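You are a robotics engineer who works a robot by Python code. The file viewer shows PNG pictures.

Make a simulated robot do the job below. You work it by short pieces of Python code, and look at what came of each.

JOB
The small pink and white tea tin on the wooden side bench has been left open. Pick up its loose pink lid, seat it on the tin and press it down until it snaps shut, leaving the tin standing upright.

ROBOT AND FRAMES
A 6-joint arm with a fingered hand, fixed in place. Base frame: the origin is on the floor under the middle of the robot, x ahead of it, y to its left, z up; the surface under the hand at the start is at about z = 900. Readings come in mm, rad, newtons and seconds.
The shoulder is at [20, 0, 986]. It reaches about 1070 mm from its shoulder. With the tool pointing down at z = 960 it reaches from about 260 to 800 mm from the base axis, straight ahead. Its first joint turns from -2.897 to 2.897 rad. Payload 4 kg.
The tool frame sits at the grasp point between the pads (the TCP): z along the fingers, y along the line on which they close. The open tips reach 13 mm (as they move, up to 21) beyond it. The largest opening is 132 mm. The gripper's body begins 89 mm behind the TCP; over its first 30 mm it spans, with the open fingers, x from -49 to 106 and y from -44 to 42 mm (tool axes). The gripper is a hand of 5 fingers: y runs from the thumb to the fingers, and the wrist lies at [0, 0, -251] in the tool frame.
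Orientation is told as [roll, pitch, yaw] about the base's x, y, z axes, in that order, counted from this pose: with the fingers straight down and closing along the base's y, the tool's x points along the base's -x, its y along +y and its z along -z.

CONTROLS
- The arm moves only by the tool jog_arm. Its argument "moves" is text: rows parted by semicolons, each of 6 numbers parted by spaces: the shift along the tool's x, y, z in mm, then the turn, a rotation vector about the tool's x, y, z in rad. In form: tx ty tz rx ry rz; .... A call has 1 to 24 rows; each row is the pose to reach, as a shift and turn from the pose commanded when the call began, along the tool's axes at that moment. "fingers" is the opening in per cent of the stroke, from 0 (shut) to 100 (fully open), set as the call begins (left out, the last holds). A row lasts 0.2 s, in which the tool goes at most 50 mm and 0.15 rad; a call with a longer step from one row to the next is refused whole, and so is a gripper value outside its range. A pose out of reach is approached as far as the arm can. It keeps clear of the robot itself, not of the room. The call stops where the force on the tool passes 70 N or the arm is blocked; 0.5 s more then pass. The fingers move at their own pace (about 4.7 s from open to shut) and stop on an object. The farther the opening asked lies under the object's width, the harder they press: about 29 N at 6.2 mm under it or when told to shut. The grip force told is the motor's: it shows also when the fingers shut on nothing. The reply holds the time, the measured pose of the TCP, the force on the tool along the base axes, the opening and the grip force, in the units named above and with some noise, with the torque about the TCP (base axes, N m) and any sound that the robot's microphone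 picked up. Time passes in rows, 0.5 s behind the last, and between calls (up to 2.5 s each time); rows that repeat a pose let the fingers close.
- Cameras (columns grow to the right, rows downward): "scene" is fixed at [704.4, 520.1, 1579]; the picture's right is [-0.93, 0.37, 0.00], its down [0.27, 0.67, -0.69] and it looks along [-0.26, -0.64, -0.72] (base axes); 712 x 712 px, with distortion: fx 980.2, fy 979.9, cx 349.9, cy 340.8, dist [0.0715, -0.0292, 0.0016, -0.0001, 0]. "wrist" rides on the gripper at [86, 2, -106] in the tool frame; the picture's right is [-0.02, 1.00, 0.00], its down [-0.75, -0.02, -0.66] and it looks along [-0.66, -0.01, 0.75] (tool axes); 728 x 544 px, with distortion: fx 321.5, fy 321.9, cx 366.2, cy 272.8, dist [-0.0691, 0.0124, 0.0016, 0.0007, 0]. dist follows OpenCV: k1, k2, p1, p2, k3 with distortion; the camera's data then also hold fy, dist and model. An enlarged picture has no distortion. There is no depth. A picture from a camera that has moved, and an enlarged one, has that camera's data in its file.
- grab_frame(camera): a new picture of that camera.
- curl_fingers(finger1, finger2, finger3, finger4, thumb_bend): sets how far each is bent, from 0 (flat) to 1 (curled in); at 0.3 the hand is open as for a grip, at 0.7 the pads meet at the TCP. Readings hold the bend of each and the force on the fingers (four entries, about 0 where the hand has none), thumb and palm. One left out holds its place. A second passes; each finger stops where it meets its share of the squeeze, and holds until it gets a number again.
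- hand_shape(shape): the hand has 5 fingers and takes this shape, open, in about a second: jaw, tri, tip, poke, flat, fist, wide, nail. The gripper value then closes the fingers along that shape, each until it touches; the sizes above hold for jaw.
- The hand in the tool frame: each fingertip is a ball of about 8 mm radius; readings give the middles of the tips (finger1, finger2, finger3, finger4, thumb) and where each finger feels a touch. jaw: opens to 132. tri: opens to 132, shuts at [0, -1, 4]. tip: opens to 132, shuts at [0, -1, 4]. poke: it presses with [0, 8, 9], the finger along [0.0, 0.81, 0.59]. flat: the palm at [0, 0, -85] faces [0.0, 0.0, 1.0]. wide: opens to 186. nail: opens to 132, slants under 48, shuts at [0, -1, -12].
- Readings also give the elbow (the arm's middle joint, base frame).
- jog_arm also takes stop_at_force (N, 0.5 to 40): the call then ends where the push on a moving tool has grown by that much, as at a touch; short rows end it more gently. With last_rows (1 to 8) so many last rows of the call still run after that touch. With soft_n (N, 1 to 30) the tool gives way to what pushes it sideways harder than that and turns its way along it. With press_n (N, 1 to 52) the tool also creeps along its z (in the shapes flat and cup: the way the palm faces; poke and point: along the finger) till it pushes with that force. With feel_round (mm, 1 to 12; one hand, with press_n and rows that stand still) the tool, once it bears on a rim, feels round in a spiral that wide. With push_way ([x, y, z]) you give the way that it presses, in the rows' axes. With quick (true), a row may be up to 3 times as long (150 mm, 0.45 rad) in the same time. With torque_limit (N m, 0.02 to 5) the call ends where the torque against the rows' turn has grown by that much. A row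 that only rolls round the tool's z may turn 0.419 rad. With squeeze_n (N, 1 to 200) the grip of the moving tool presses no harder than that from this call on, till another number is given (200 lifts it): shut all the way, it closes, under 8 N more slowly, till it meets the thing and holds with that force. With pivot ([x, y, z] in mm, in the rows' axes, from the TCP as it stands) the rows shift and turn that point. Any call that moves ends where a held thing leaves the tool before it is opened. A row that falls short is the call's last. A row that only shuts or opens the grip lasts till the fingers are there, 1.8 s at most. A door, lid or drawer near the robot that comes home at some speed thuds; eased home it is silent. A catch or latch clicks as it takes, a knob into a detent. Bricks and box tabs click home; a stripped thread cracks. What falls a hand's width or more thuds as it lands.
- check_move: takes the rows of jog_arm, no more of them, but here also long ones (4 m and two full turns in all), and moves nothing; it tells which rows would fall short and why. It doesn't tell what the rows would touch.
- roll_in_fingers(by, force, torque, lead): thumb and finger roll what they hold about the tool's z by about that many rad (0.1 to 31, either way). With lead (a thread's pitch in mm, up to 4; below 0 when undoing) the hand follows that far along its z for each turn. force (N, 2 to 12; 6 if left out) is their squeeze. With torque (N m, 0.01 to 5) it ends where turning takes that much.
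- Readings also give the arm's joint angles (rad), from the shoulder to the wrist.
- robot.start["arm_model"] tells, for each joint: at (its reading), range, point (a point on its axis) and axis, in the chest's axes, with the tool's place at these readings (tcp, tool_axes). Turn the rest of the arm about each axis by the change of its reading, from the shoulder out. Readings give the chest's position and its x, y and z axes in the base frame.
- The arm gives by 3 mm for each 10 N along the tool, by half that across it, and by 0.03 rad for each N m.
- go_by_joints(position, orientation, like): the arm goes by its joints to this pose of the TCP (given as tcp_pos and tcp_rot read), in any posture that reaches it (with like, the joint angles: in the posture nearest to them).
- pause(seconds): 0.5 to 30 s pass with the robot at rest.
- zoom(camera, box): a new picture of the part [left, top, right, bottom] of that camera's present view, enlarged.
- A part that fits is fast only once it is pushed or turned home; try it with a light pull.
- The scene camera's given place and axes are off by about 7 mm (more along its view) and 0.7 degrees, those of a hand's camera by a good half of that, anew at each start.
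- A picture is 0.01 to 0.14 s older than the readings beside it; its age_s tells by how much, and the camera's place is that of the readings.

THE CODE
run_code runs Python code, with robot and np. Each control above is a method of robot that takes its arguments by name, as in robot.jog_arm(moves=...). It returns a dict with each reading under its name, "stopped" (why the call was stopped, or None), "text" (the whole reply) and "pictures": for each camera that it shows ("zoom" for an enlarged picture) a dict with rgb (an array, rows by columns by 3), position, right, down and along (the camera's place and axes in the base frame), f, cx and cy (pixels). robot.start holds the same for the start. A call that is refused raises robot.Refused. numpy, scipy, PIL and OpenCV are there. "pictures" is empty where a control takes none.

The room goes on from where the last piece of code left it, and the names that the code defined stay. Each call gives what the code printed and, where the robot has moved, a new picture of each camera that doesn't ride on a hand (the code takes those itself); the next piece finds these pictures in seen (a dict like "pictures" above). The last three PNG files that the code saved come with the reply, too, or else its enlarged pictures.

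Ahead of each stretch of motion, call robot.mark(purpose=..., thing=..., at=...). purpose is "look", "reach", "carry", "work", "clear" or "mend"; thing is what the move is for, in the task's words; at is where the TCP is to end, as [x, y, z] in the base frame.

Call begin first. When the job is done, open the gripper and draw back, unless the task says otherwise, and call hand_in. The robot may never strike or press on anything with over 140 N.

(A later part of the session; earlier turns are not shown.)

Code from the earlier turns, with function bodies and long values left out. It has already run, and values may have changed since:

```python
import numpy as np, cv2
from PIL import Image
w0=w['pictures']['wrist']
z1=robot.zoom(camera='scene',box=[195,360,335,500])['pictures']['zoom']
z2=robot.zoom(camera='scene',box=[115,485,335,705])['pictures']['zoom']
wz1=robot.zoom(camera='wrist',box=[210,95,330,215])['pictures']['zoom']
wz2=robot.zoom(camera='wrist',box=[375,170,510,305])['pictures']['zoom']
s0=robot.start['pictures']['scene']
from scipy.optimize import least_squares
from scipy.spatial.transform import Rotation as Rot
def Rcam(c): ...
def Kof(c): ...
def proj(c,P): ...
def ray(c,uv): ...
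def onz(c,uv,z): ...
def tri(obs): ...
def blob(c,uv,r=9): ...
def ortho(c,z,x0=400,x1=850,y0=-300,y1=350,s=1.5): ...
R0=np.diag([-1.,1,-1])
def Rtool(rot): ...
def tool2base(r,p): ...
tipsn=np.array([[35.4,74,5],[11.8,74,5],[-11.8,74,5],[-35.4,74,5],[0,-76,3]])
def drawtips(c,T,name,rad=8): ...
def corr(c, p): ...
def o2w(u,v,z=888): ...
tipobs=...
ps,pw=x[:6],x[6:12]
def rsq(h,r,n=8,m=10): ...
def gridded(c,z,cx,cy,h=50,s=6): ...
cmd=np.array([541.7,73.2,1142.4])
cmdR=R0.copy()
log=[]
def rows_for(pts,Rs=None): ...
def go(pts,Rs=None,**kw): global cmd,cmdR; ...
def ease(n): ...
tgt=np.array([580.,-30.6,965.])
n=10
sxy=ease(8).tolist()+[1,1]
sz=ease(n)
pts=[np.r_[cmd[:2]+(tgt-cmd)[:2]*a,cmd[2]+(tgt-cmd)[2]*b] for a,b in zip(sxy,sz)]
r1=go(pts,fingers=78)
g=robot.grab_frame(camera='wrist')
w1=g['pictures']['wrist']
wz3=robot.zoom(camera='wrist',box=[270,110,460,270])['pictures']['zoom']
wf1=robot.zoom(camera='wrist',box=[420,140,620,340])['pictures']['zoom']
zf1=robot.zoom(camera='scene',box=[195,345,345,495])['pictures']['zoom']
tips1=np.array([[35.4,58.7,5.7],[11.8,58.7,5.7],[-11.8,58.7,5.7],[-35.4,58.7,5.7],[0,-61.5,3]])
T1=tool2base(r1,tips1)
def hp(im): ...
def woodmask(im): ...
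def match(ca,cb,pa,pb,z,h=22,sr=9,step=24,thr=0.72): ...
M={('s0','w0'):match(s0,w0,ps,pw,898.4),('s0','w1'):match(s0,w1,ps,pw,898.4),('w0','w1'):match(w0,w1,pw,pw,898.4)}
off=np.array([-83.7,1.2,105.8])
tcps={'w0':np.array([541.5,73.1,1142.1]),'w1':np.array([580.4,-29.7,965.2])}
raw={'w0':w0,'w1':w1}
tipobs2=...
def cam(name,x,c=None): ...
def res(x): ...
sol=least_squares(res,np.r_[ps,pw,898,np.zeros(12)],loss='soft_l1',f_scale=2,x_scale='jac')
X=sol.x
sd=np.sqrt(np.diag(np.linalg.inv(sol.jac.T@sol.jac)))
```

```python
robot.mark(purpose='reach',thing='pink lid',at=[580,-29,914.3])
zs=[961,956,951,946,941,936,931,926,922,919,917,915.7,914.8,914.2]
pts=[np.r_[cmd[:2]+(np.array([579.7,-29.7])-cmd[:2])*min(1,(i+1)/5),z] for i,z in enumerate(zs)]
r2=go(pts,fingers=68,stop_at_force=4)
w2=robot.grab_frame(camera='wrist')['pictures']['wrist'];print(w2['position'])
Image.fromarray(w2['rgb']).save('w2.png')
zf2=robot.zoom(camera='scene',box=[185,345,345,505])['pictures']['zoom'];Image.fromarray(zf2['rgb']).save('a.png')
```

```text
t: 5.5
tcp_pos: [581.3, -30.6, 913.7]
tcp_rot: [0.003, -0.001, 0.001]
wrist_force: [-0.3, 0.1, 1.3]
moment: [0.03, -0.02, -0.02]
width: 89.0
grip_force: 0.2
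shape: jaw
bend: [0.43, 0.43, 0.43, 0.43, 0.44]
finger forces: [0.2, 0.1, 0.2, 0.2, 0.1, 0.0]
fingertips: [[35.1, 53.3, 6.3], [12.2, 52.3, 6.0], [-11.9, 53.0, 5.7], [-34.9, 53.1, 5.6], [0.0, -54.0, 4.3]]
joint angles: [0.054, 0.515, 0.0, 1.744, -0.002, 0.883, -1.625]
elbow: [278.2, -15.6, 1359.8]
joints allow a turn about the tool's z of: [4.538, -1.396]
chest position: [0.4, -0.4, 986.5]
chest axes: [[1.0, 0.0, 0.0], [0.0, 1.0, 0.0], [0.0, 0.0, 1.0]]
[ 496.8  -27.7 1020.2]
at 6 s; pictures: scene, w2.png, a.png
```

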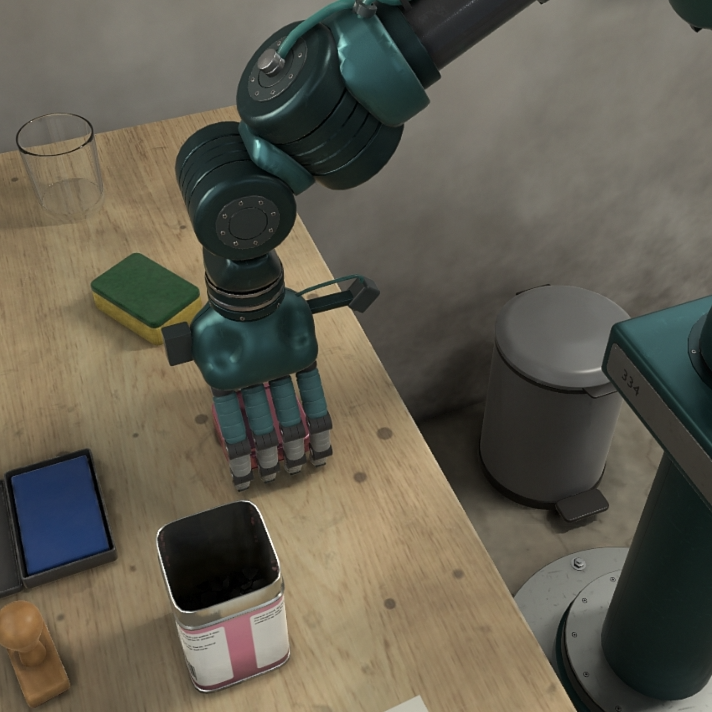

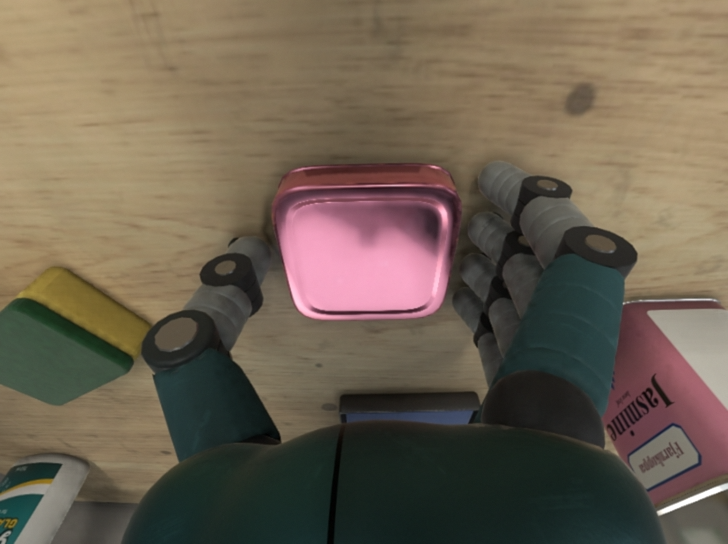

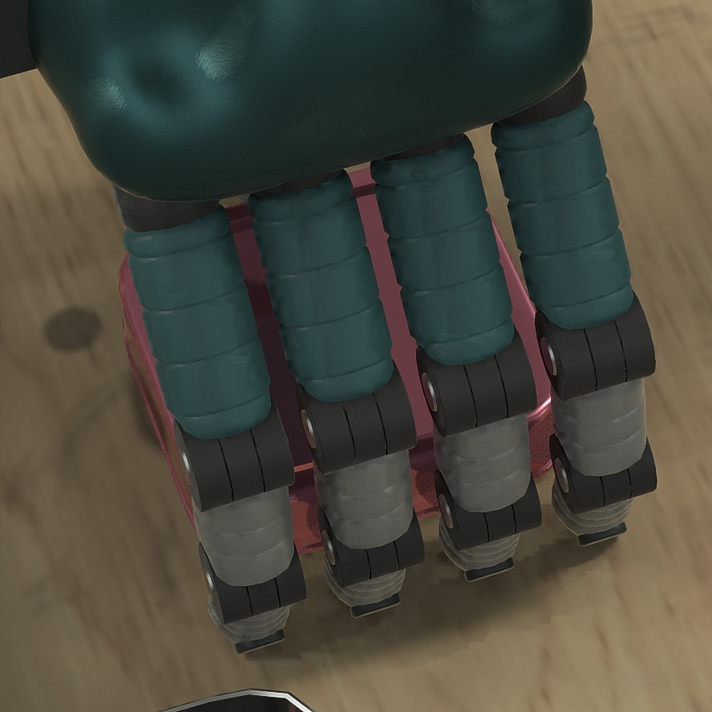

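```python
wz4=robot.zoom(camera='wrist',box=[240,145,500,339])['pictures']['zoom']
robot.mark(purpose='reach',thing='pink lid',at=[580,-29,914.3])
r3=go([cmd.copy()]*3,fingers=50,squeeze_n=22)
w3=robot.grab_frame(camera='wrist')['pictures']['wrist'];print(w3['position'])
wz5=robot.zoom(camera='wrist',box=[240,145,500,339])['pictures']['zoom']
Image.fromarray(wz4['rgb']).save('a.png');Image.fromarray(wz5['rgb']).save('b.png')
```

```text
t: 7.0
tcp_pos: [581.2, -30.4, 913.5]
tcp_rot: [0.003, -0.001, 0.001]
wrist_force: [0.6, -0.6, 0.7]
mean force: [-0.11, 0.25, 1.04]
moment: [0.0, 0.0, -0.01]
width: 73.7
grip_force: 21.8
shape: jaw
bend: [0.48, 0.46, 0.46, 0.48, 0.48]
finger forces: [4.8, 6.9, 6.9, 4.2, 21.9, 0.1]
fingertips: [[34.8, 43.6, 5.1], [11.3, 46.8, 5.2], [-11.6, 46.5, 5.0], [-34.3, 43.8, 4.8], [-0.4, -47.6, 3.2]]
touch: [[33.0, 38.6, 5.8], [11.6, 42.2, 4.5], [-10.8, 41.6, 5.3], [-33.3, 37.7, 5.0], [-0.6, -40.1, 2.5]]
joint angles: [0.054, 0.515, 0.0, 1.744, -0.002, 0.883, -1.623]
elbow: [278.2, -15.6, 1359.8]
joints allow a turn about the tool's z of: [4.538, -1.396]
chest position: [0.4, -0.4, 986.5]
chest axes: [[1.0, 0.0, 0.0], [0.0, 1.0, 0.0], [0.0, 0.0, 1.0]]
[ 496.7  -27.5 1019.9]
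at 7 s; pictures: scene, a.png, b.png
```

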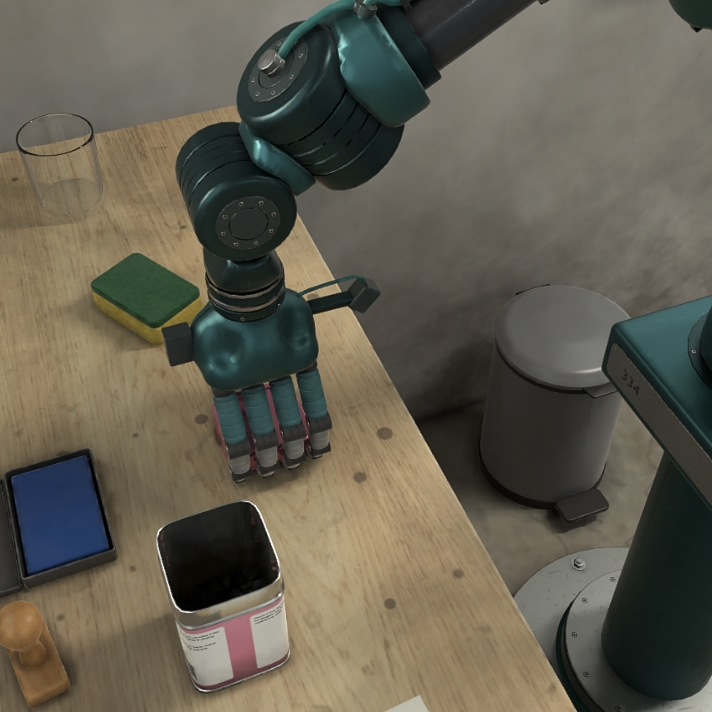

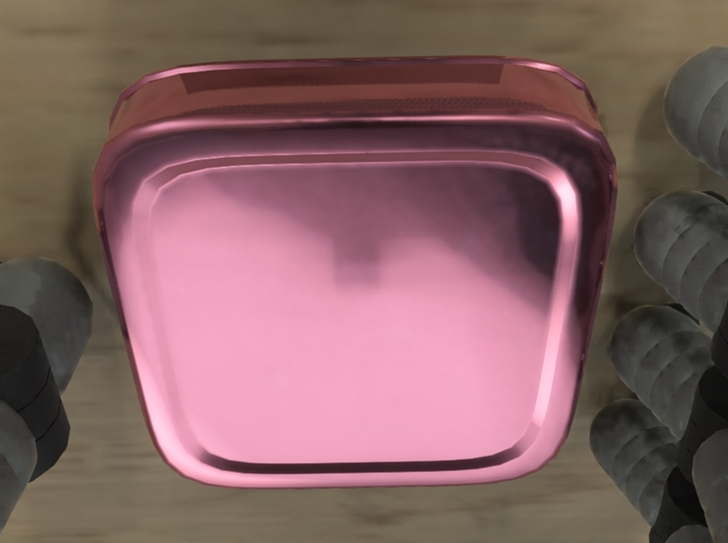

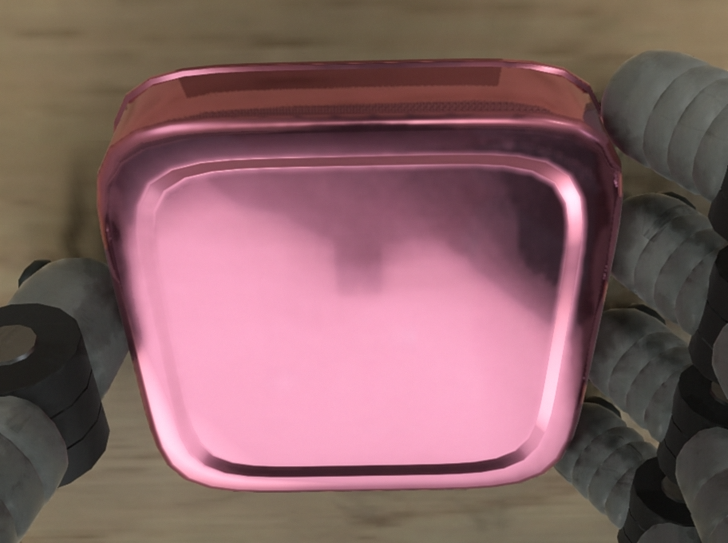

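```python
tgt=np.array([659.2,150.4,1048.])
def sm(t): t=np.clip(t,0,1);return t*t*(3-2*t)
n=16;t=np.arange(1,n+1)/n
pts=[np.r_[cmd[:2]+(tgt-cmd)[:2]*sm((u-0.3)/0.65),cmd[2]+(1062-cmd[2])*sm(u/0.58)+(tgt[2]-1062)*sm((u-0.68)/0.32)] for u in t]
print(np.array(pts))
robot.mark(purpose='carry',thing='pink lid',at=[659.5,150.5,1026])
r4=go(pts)
w4=robot.grab_frame(camera='wrist')['pictures']['wrist'];print(w4['position'],w4['along'].tolist(),w4['right'].tolist())
wz6=robot.zoom(camera='wrist',box=[240,145,500,339])['pictures']['zoom']
wz7=robot.zoom(camera='wrist',box=[260,60,480,224])['pictures']['zoom']
zf3=robot.zoom(camera='scene',box=[115,420,335,640])['pictures']['zoom']
Image.fromarray(wz6['rgb']).save('a.png');Image.fromarray(wz7['rgb']).save('b.png');Image.fromarray(zf3['rgb']).save('c.png')
```

```text
[[ 579.7   -29.7   918.98]
 [ 579.7   -29.7   931.84]
 [ 579.7   -29.7   950.55]
 [ 579.7   -29.7   972.91]
 [ 579.79  -29.5   996.68]
 [ 582.63  -23.06 1019.66]
 [ 588.87   -8.93 1039.62]
 [ 597.65   10.96 1054.34]
 [ 608.13   34.69 1061.6 ]
 [ 619.45   60.35 1062.  ]
 [ 630.77   86.01 1061.98]
 [ 641.25  109.74 1060.28]
 [ 650.03  129.63 1056.79]
 [ 656.27  143.76 1052.74]
 [ 659.11  150.2  1049.39]
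 [ 659.2   150.4  1048.  ]]
t: 10.5
tcp_pos: [660.1, 149.4, 1047.7]
tcp_rot: [0.001, 0.001, 0.001]
wrist_force: [0.3, 0.1, -0.5]
moment: [0.01, -0.02, 0.01]
width: 73.7
grip_force: 21.8
shape: jaw
bend: [0.48, 0.46, 0.46, 0.48, 0.48]
finger forces: [4.1, 6.8, 6.7, 4.4, 22.2, 0.1]
fingertips: [[34.8, 43.6, 5.1], [11.3, 46.8, 5.2], [-11.6, 46.5, 5.0], [-34.3, 43.8, 4.8], [-0.4, -47.6, 3.2]]
touch: [[33.3, 38.6, 5.3], [12.3, 41.7, 4.5], [-10.5, 41.6, 4.6], [-33.2, 36.9, 5.3], [0.2, -40.7, 3.5]]
joint angles: [-0.229, 0.627, 0.0, 1.145, 0.0, 1.372, -1.342]
elbow: [311.4, 67.5, 1330.5]
joints allow a turn about the tool's z of: [4.363, -1.571]
chest position: [0.4, -0.4, 986.5]
chest axes: [[1.0, 0.0, 0.0], [0.0, 1.0, 0.0], [0.0, 0.0, 1.0]]
[ 576.8  150.6 1153.4] [0.6563, -0.0141, -0.7544] [0.0201, 0.9998, -0.0013]
at 11 s; pictures: scene, a.png, b.png, c.png
```

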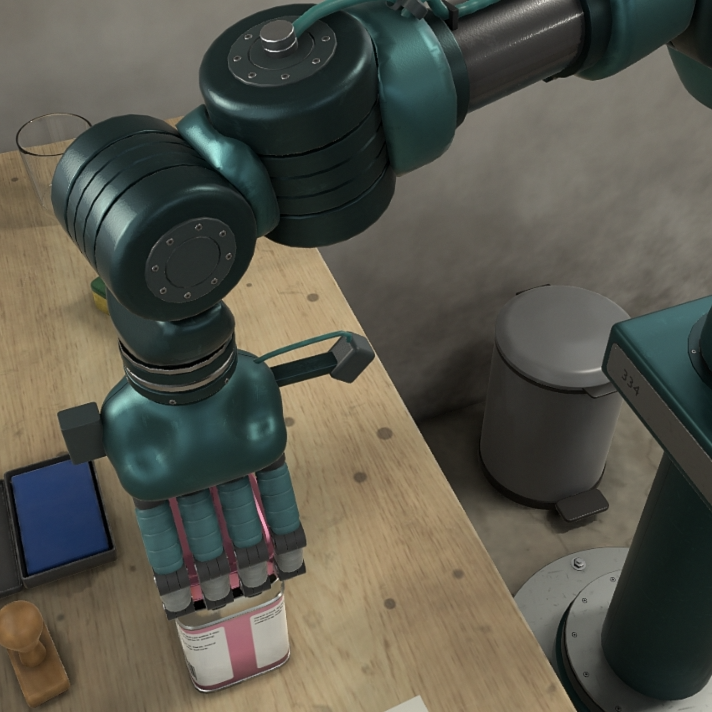

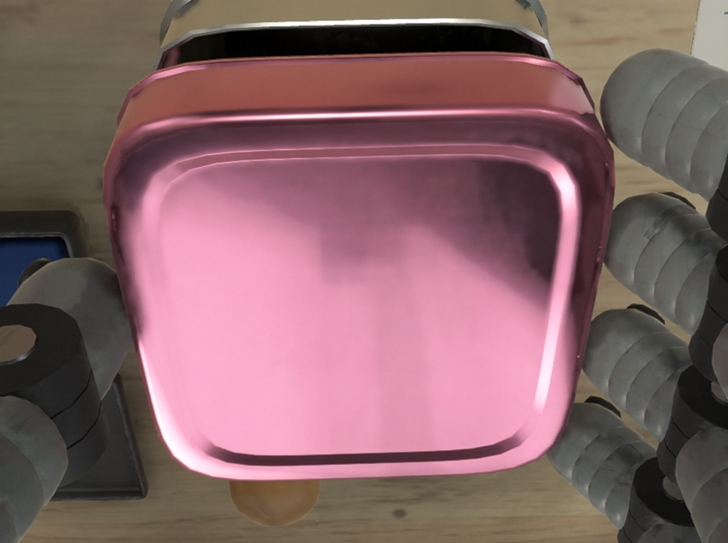

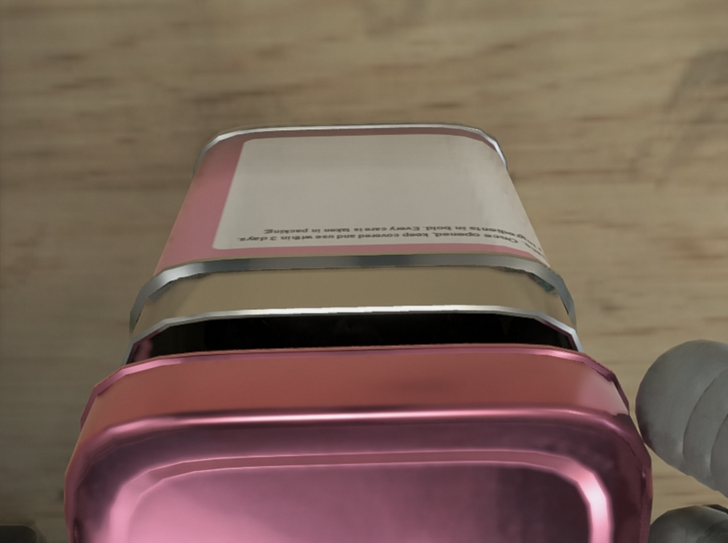

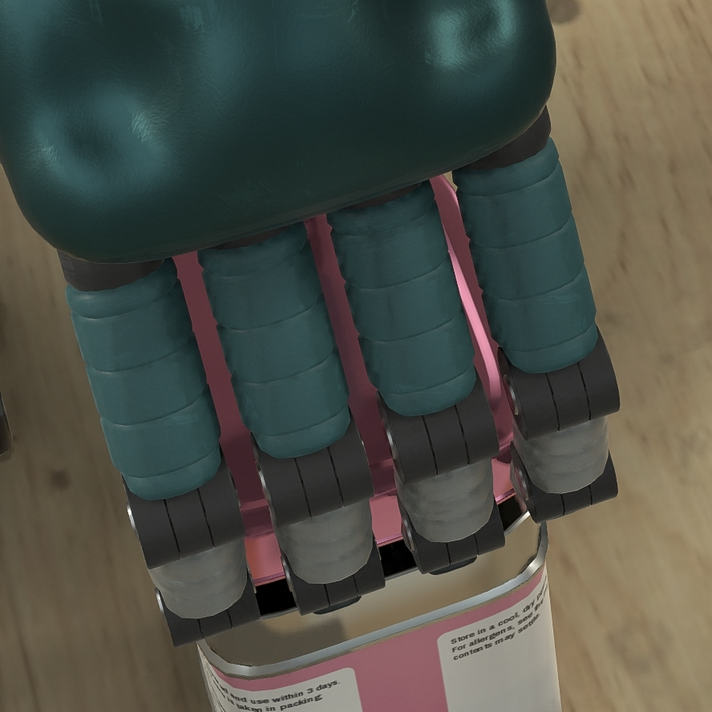

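```python
tcps['w2']=np.array([580.6,-29.7,914.0]);raw['w2']=w2
tcps['w4']=np.array([660.1,149.6,1047.7]);raw['w4']=w4
X=np.r_[X[:25],np.zeros(12)]
def match2(a,b,z,**kw):
    return match(cam(a,X),cam(b,X),np.zeros(6),np.zeros(6),z,**kw)
for a,b in [('w1','w2'),('s0','w2'),('w0','w2'),('w0','w4'),('s0','w4')]:
    m=match2(a,b,X[12],step=14)
    if len(m): M[(a,b)]=m
print({k:len(v) for k,v in M.items()})
sol=least_squares(res,X,loss='soft_l1',f_scale=1,x_scale='jac');X=sol.x
print(np.degrees(X[:3]),X[3:6],np.degrees(X[6:9]),X[9:12],X[12]);print(X[13:].reshape(-1,6)*[1e3,1e3,1e3,1,1,1],np.std(sol.fun))
wz6b=robot.zoom(camera='wrist',box=[240,145,500,339])['pictures']['zoom']
print(np.abs(wz6b['rgb'].astype(float)-wz6['rgb']).mean())
Image.fromarray(np.hstack([gridded(cam('w2',X,wz4),916,580,-30),gridded(cam('w2',X,wz5),916,580,-30),gridded(cam('w4',X,wz6b),1046,660,150)])).save('a.png')
Image.fromarray(np.hstack([gridded(cam('s',X,z2),1013,660,150),gridded(cam('w0',X,wz2),1013,660,150),gridded(cam('w4',X,wz7),1013,660,150)])).save('b.png')
```

```text
{('s0', 'w0'): 188, ('s0', 'w1'): 65, ('w0', 'w1'): 81, ('w1', 'w2'): 112, ('s0', 'w2'): 82, ('w0', 'w2'): 104, ('w0', 'w4'): 189, ('s0', 'w4'): 183}
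[-0.21  0.57  0.  ] [ 0.78 -7.33 -1.55] [ 0.13 -0.29 -0.21] [-0.61 -0.83 -9.73] 899.8436750268328
[[ 1.09 -0.14  0.96  0.43  0.13 -0.04]
 [-0.37 -0.33 -1.06  0.24  0.07  0.15]
 [-1.48  0.01  0.3  -0.63 -0.49 -0.13]
 [ 0.62  0.31 -0.4  -0.11  0.24 -0.02]] 0.2750700482913333
1.0398107110814294
at 11 s; pictures: a.png, b.png
```

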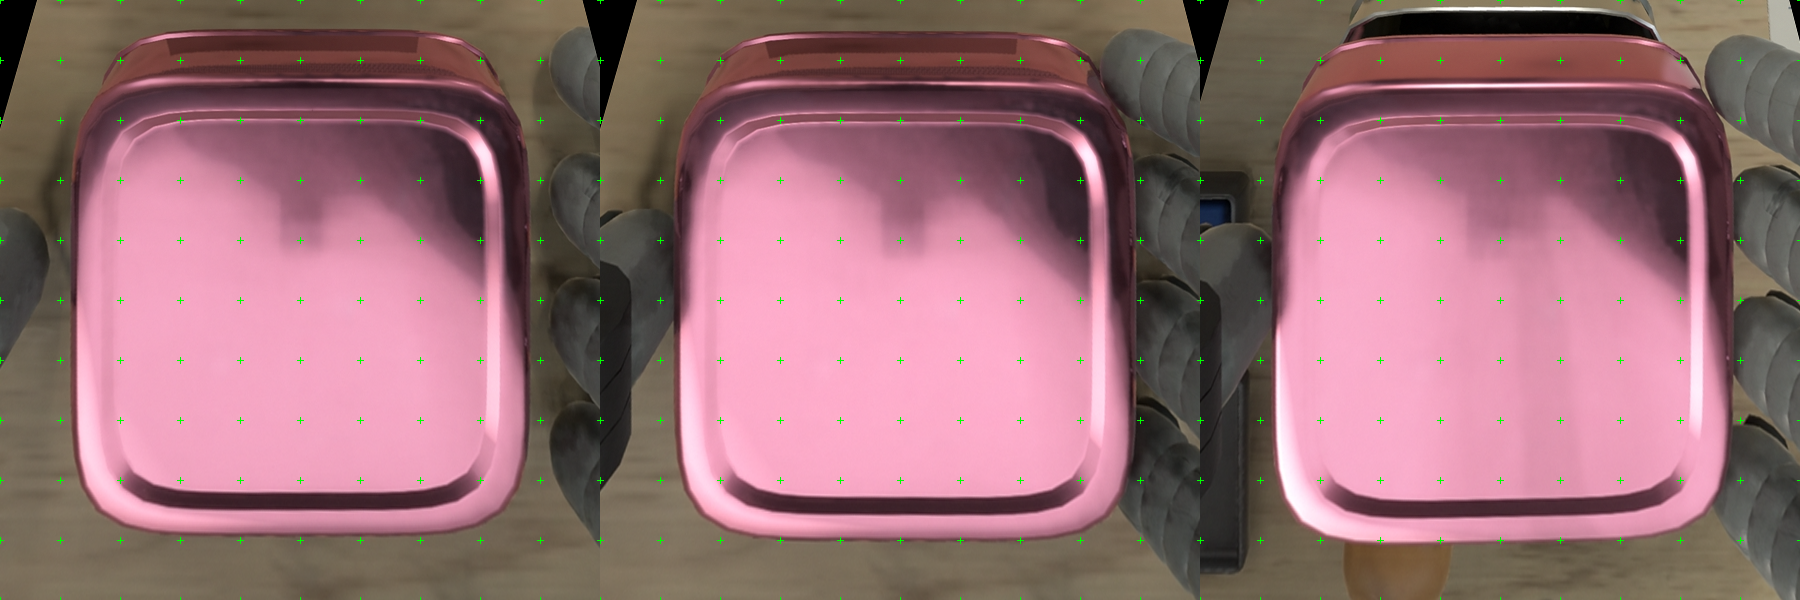

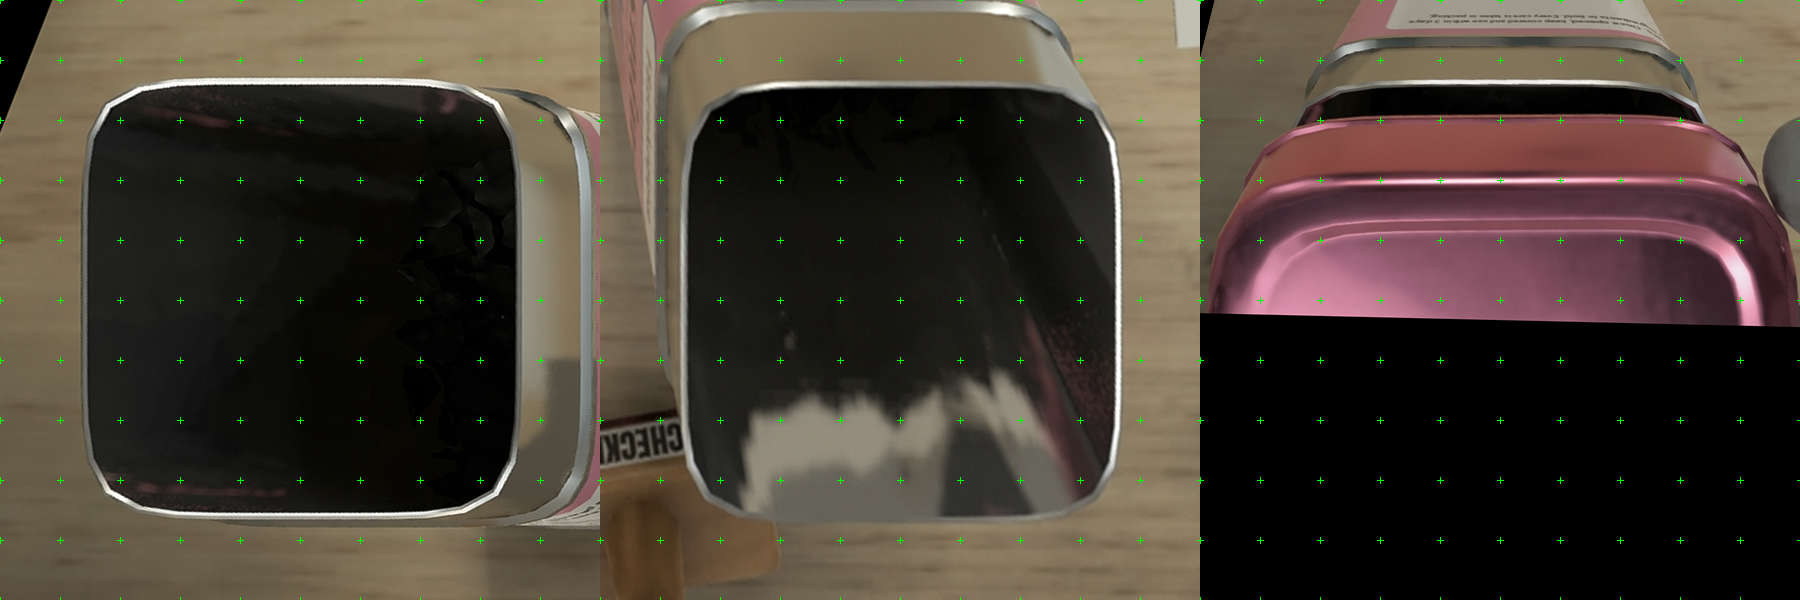

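```python
from scipy.ndimage import map_coordinates
def sup(a,n=6.0,N=160):
    th=(np.arange(N)+.5)*2*np.pi/N;c,s=np.cos(th),np.sin(th)
    r=a/(np.abs(c)**n+np.abs(s)**n)**(1/n);p=np.c_[r*c,r*s]
    nr=np.sign(p)*np.abs(p/a)**(n-1);nr/=np.linalg.norm(nr,axis=1,keepdims=True)
    return p,nr
def xf(q,P): return Rot.from_rotvec(q[3:6]).apply(P)+q[:3]
def edges(c,q,P,Nr,rng=0.9,mode='any'):
    im=cv2.GaussianBlur(c['rgb'].astype(np.float32),(0,0),1.0)
    if mode=='pink': ch=[200*(im[...,0]+im[...,2]-2*im[...,1])/(im.sum(2)+30)]
    else: ch=[im[...,k] for k in range(3)]
    ts=np.arange(-rng,rng+1e-6,0.05);out=[]
    for p,nr in zip(P,Nr):
        uv=proj(c,xf(q,p+np.outer(ts,nr)))
        g=np.sqrt(sum(np.gradient(map_coordinates(k,[uv[:,1],uv[:,0]],order=1))**2 for k in ch))
        g=np.convolve(g,np.ones(5)/5,'same');i=g.argmax();out.append((ts[i],g[i],*uv[i]))
    return np.array(out)
def ring(a,z,sel=lambda p:np.ones(len(p),bool)):
    p,nr=sup(a);k=sel(p);return np.c_[p[k],np.full(k.sum(),z)],np.c_[nr[k],np.zeros(k.sum())]
cref=cam('w2',X,wz4);qref=np.array([580.3,-30.0,916.7,0,0,0])
parts=[(ring(31,-1.0,lambda p:(np.abs(p[:,0])>25)|(p[:,1]>0)),'any'),(ring(33.1,0,lambda p:(np.abs(p[:,0])>27)|(p[:,1]>0)),'any'),(ring(37.9,-1.3,lambda p:p[:,0]>-25),'pink'),(ring(38.6,-15.8,lambda p:p[:,0]<-33),'pink')]
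model=[]
for (P,Nr),md in parts:
    e=edges(cref,qref,P,Nr,mode=md);k=(np.abs(e[:,0])<0.75)&(e[:,1]>0.6)
    print(md,k.sum(),len(k),e[::6,0]);model.append(((P+Nr*e[:,:1])[k],Nr[k],md))
def fitlid(c,q0):
    q=np.array(q0,float)
    for rng in (1.0,0.8,0.6,0.5):
        ob=[]
        for P,Nr,md in model:
            e=edges(c,q,P,Nr,rng,md);k=(np.abs(e[:,0])<rng-0.12)&(e[:,1]>0.6)
            tn=np.cross(Nr,[0,0,1.]);d=proj(c,xf(q,P+tn))-proj(c,xf(q,P));d/=np.linalg.norm(d,axis=1,keepdims=True)
            ob.append((P[k],e[k,2:],np.c_[-d[:,1],d[:,0]][k]))
        P,U,Nn=[np.vstack(v) for v in zip(*ob)]
        s=least_squares(lambda q:((proj(c,xf(q,P))-U)*Nn).sum(1),q,loss='cauchy',f_scale=0.5,x_scale='jac');q=s.x
    print(q[:3],np.degrees(q[3:]),len(P),np.median(np.abs(s.fun)));return q
q5=fitlid(cam('w2',X,wz5),[581,-29.3,916.7,0,0,0])
q6=fitlid(cam('w4',X,wz6),[662,150.7,1046.3,0,0,0.008])
q6b=fitlid(cam('w4',X,wz6b),[662,150.7,1046.3,0.015,0,0.0])
def overlay(c,items):
    im=c['rgb'].copy()
    for P,col in items:
        for u in proj(c,P): cv2.circle(im,(int(u[0]*16),int(u[1]*16)),14,col,-1,cv2.LINE_AA,4)
    return im
qt=np.array([659.9,150.3,1013.5,0,0,0])
it=[(xf(q6,np.vstack([m[0] for m in model])),(0,255,0)),(xf(qt,ring(36.3,0)[0]),(0,160,255))]
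Image.fromarray(overlay(cam('w4',X,wz6),it)).save('a.png')
zf4=robot.zoom(camera='scene',box=[160,510,310,660])['pictures']['zoom']
Image.fromarray(overlay(cam('s',X,zf4),[(xf(q6,ring(38.6,-16.2)[0]),(0,255,0)),(xf(q6,ring(37.5,-0.5)[0]),(255,255,0)),it[1]])).save('b.png')
```

```text
any 83 124 [ 0.8   0.8   0.8   0.8   0.45  0.2   0.2   0.15 -0.2   0.05 -0.8  -0.55 -0.55 -0.55 -0.55 -0.55 -0.6   0.3   0.8   0.8   0.8 ]
any 85 124 [ 0.8   0.8   0.8   0.35 -0.5  -0.05 -0.05  0.4   0.45 -0.1  -0.55 -0.4  -0.4  -0.8  -0.8  -0.8  -0.5   0.5   0.75  0.75  0.7 ]
pink 64 110 [ 0.1   0.05  0.2   0.8   0.65  0.5   0.55  0.55  0.45  0.45  0.6   0.5   0.55  0.5   0.5   0.45 -0.6   0.05  0.  ]
pink 42 42 [0.2  0.6  0.6  0.65 0.6  0.65 0.55]
[580.5  -29.33 917.2 ] [ 0.15 -0.02  0.01] 266 0.017395864808524834
[ 661.01  150.62 1047.08] [-1.08 -0.2  -0.24] 253 0.4032259779335976
[ 661.    150.62 1047.1 ] [-1.09 -0.2  -0.25] 254 0.38131907826277667
at 11 s; pictures: a.png, b.png
```

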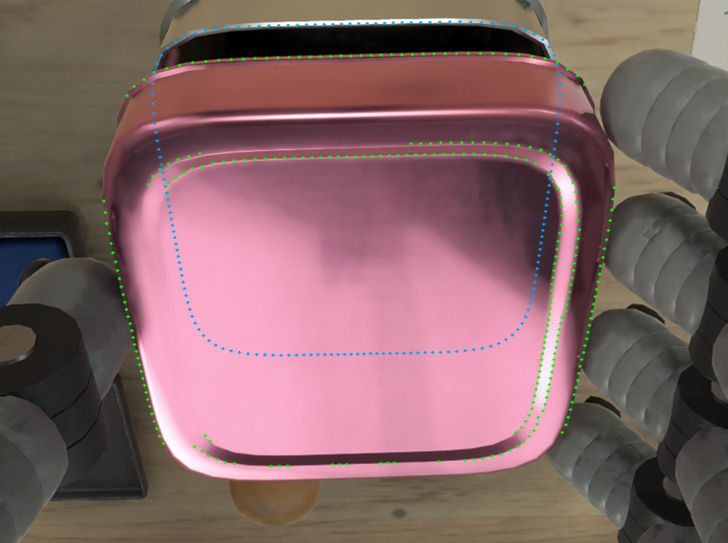

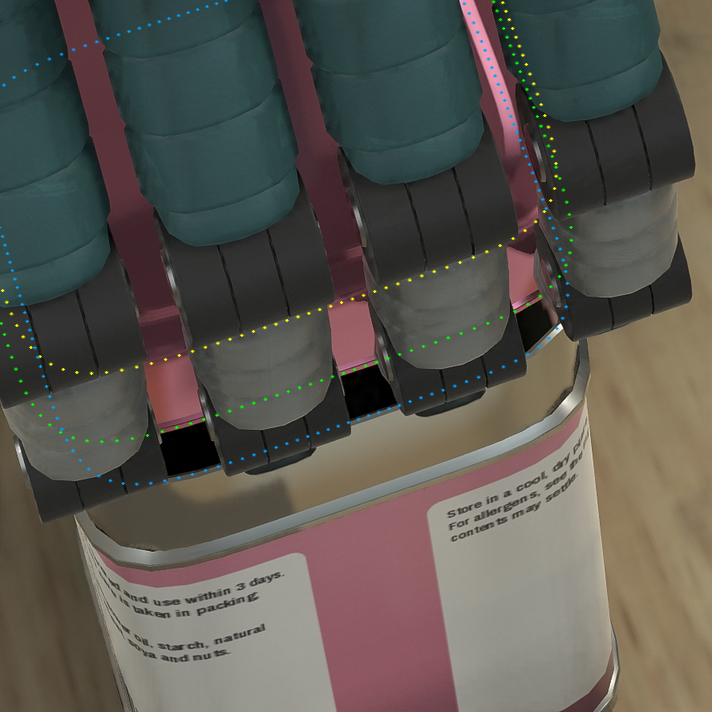

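```python
dR=Rot.from_rotvec(-q6[3:]*np.array([0.9,0.8,1]))
lb=np.array([661.5,150.4,1030.3])-tcps['w4']
base=cmd+np.array([-1.6,0.1,0])+lb-dR.apply(lb)
print(base)
dz=[2,6,10,13,15,16.2,17.2,18.2,19.2,20.2,21.4,22.6,23.8,25,26.2,27.4,28.6,29.8]
pts=[np.r_[cmd[:2]+(base-cmd)[:2]*min(1,(i+1)/3),base[2]-d] for i,d in enumerate(dz)]
Rs=[Rot.from_rotvec(dR.as_rotvec()*min(1,(i+1)/3)).as_matrix()@cmdR for i in range(len(dz))]
robot.mark(purpose='carry',thing='pink lid',at=[658.5,149.5,1020])
r5=go(pts,Rs,stop_at_force=3)
def looks():
    global wa,wb,sa,wfull
    wfull=robot.grab_frame(camera='wrist')['pictures']['wrist']
    wa=robot.zoom(camera='wrist',box=[240,145,500,339])['pictures']['zoom']
    wb=robot.zoom(camera='wrist',box=[260,60,480,224])['pictures']['zoom']
    sa=robot.zoom(camera='scene',box=[125,490,335,700])['pictures']['zoom']
    Image.fromarray(wa['rgb']).save('a.png');Image.fromarray(wb['rgb']).save('b.png');Image.fromarray(sa['rgb']).save('c.png')
    print(wa['position'])
looks()
```

```text
[ 657.65  150.2  1047.99]
t: 13.3
tcp_pos: [658.7, 149.9, 1028.7]
tcp_rot: [0.013, 0.004, 0.0]
wrist_force: [0.1, 0.8, 0.0]
moment: [0.03, -0.02, -0.04]
width: 73.6
grip_force: 22.4
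shape: jaw
bend: [0.48, 0.46, 0.46, 0.48, 0.48]
finger forces: [3.7, 6.7, 7.1, 5.1, 22.2, 0.0]
fingertips: [[34.8, 43.6, 5.1], [11.3, 46.8, 5.2], [-11.6, 46.5, 5.0], [-34.3, 43.8, 4.8], [-0.4, -47.6, 3.2]]
touch: [[33.5, 38.1, 4.9], [12.6, 41.5, 4.6], [-10.7, 42.5, 5.4], [-33.2, 38.2, 4.6], [0.0, -39.7, 3.2]]
joint angles: [-0.216, 0.628, 0.0, 1.194, -0.061, 1.321, -1.295]
elbow: [311.1, 62.9, 1331.6]
joints allow a turn about the tool's z of: [4.189, -1.745]
chest position: [0.4, -0.4, 986.5]
chest axes: [[1.0, 0.0, 0.0], [0.0, 1.0, 0.0], [0.0, 0.0, 1.0]]
stopped in row 12: the force on the tool changed by as much as was asked; the commanded pose now lies on the row's line, as far along as the tool got
[ 574.9  150.1 1136. ]
at 13 s; pictures: scene, a.png, b.png, c.png
```

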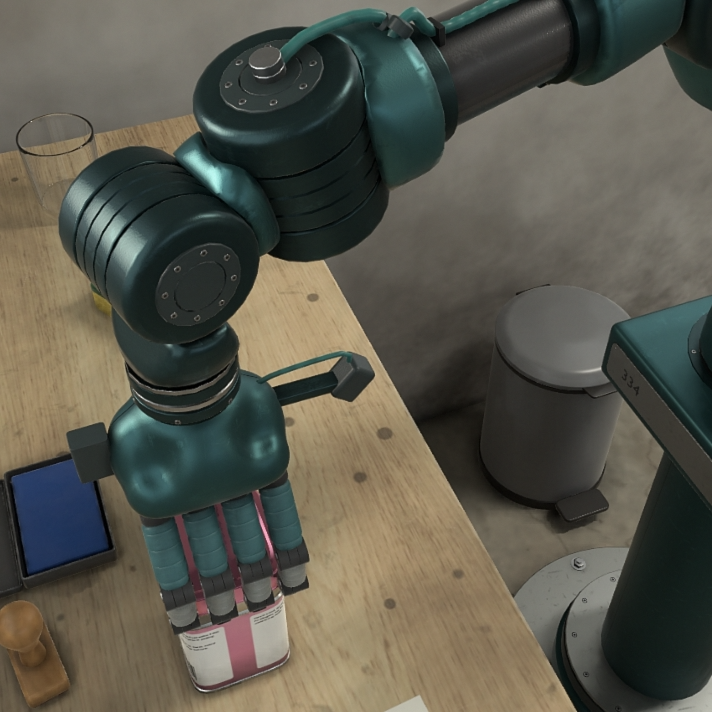

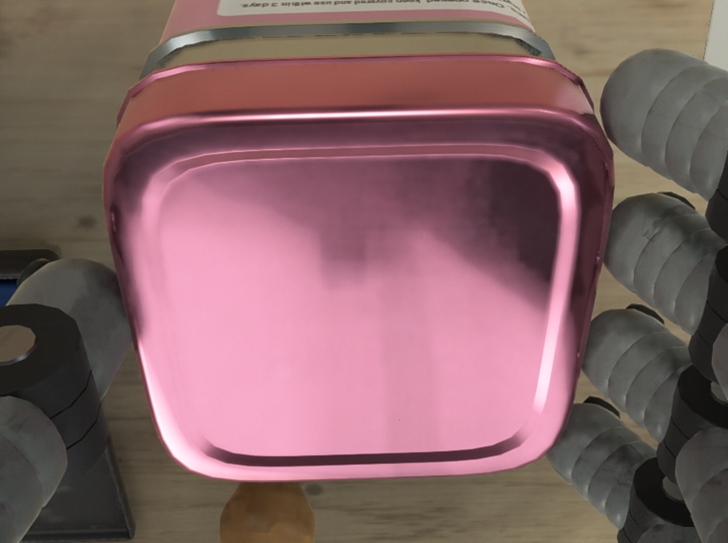

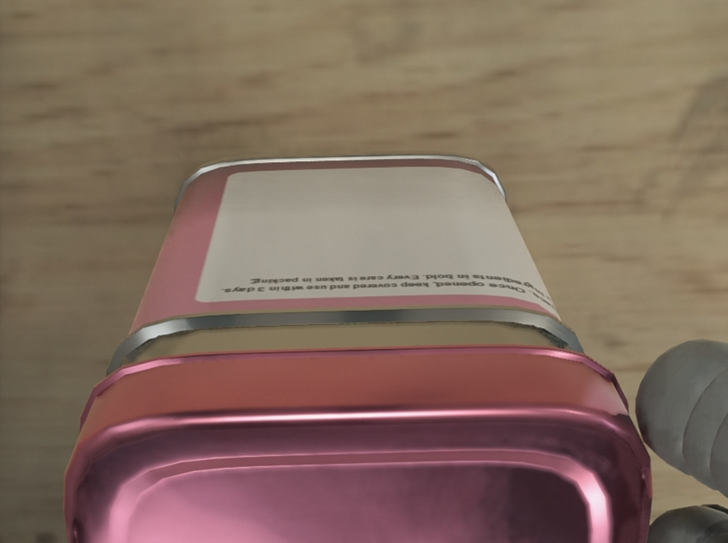

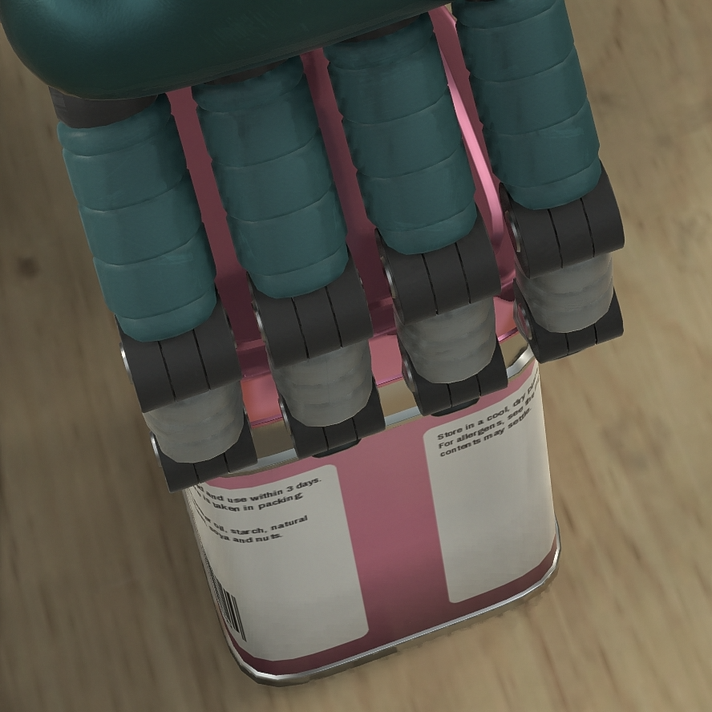

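```python
cmd[2]=1029.3
def addview(nm,c,r):
    global X,sol
    tcps[nm]=0.5*(c['position']-off)+0.5*(np.array(r['tcp_pos'])+Rot.from_euler('xyz',r['tcp_rot']).apply(off)-off);raw[nm]=c;X=np.r_[X,np.zeros(6)]
    for a in ['w4','w0']:
        m=match2(a,nm,X[12],step=16)
        if len(m): M[(a,nm)]=m
    k=len(X)-6
    s=least_squares(lambda d:res(np.r_[X[:k],d]),np.zeros(6),loss='soft_l1',x_scale='jac');X[k:]=s.x;print(s.x*[1e3,1e3,1e3,1,1,1])
addview('w5',wfull,r5)
def carry_q(q,ca,cb):
    Ra,Rb=Rcam(ca),Rcam(cb);D=Rb.T@Ra
    return np.r_[cb['position']+D@(q[:3]-ca['position']),(Rot.from_matrix(D)*Rot.from_rotvec(q[3:])).as_rotvec()]
q7=fitlid(cam('w5',X,wa),carry_q(q6,cam('w4',X),cam('w5',X)))
qt=np.array([659.9,150.5,1013.3,0,0,0])
Image.fromarray(overlay(cam('s',X,sa),[(xf(q7,ring(38.6,-16.2)[0]),(0,255,0)),(xf(qt,ring(38,-15.5)[0]),(0,160,255))])).save('b.png')
Image.fromarray(np.hstack([gridded(cam('s',X,z2),998.5,660,150),gridded(cam('w4',X,wz7),998.5,660,150),gridded(cam('w5',X,wb),998.5,660,150)])).save('a.png')
Image.fromarray(np.hstack([gridded(cam('w5',X,wa),q7[2],660,150),gridded(cam('w5',X,wa),q7[2]-16,660,150)])).save('c.png')
```

```text
[-0.2   0.34  0.59 -0.13 -0.29 -0.65]
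[ 659.42  150.77 1028.18] [-0.32 -0.23 -0.23] 257 0.314485558902746
at 13 s; pictures: b.png, a.png, c.png
```

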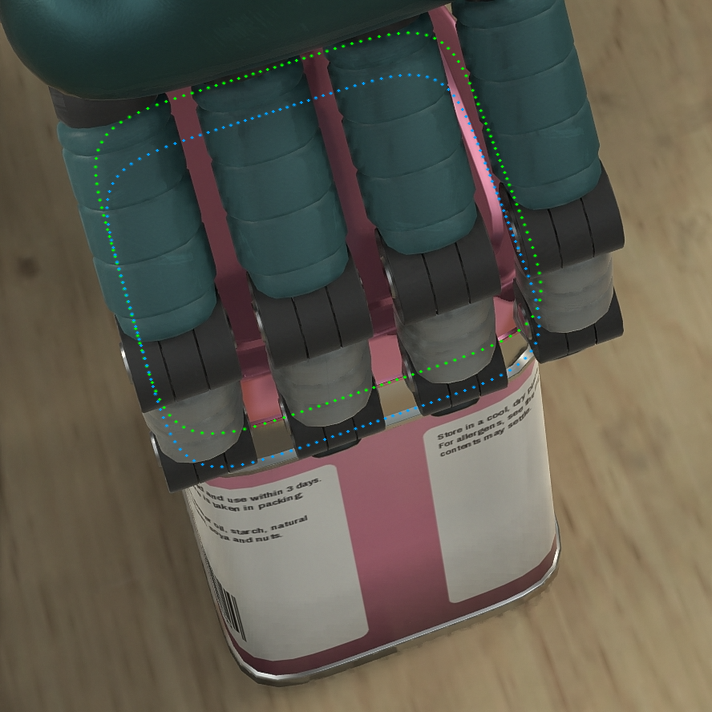

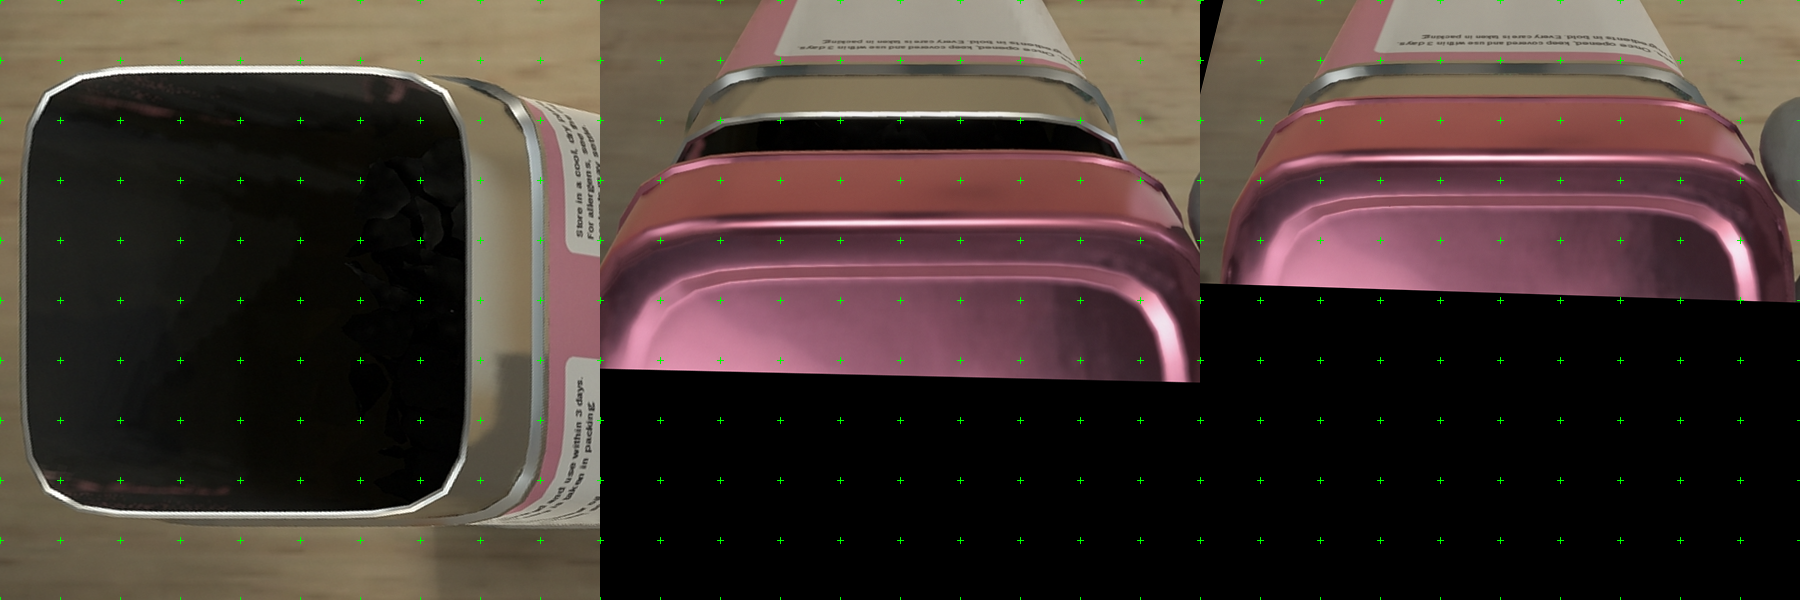

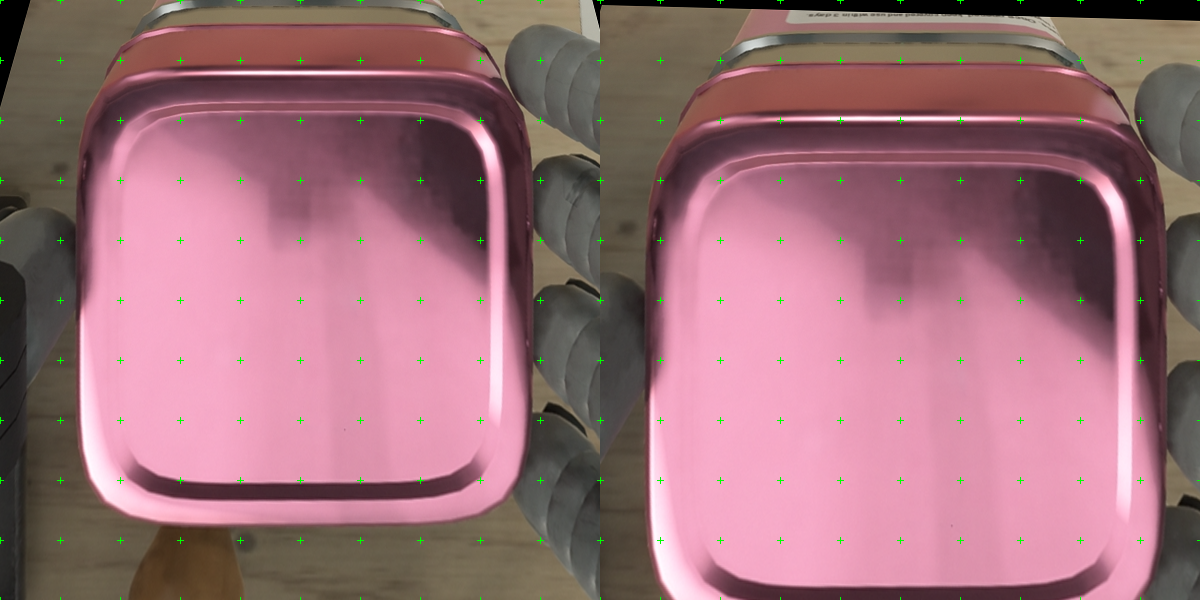

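```python
robot.mark(purpose='work',thing='pink lid',at=[658.5,149.7,1017])
z0=cmd[2]
pts=[np.r_[cmd[:2],z0-1.6*(i+1)] for i in range(13)]
r6=go(pts,stop_at_force=28,squeeze_n=29)
looks()
```

```text
t: 16.4
tcp_pos: [658.0, 148.9, 1015.5]
tcp_rot: [0.019, 0.001, 0.001]
wrist_force: [-2.0, -0.9, 13.1]
moment: [0.08, 0.01, 0.06]
width: 72.9
grip_force: 29.2
shape: jaw
bend: [0.48, 0.46, 0.46, 0.48, 0.49]
finger forces: [6.0, 9.1, 9.0, 6.1, 30.1, 0.0]
fingertips: [[34.8, 43.6, 5.1], [11.3, 46.8, 5.2], [-11.6, 46.5, 5.0], [-34.3, 43.8, 4.8], [-0.2, -46.1, 3.0]]
touch: [[33.0, 38.1, 4.5], [12.9, 42.0, 5.1], [-11.0, 41.9, 4.6], [-32.9, 37.8, 5.1], [0.0, -38.9, 2.8]]
joint angles: [-0.215, 0.63, 0.0, 1.227, -0.065, 1.279, -1.295]
elbow: [312.8, 63.6, 1332.4]
joints allow a turn about the tool's z of: [4.189, -1.571]
chest position: [0.2, -0.4, 986.5]
chest axes: [[1.0, 0.0, 0.0002], [0.0, 1.0, 0.0], [-0.0002, 0.0, 1.0]]
[ 574.4  150.9 1121.2]
at 16 s; pictures: scene, a.png, b.png, c.png
```

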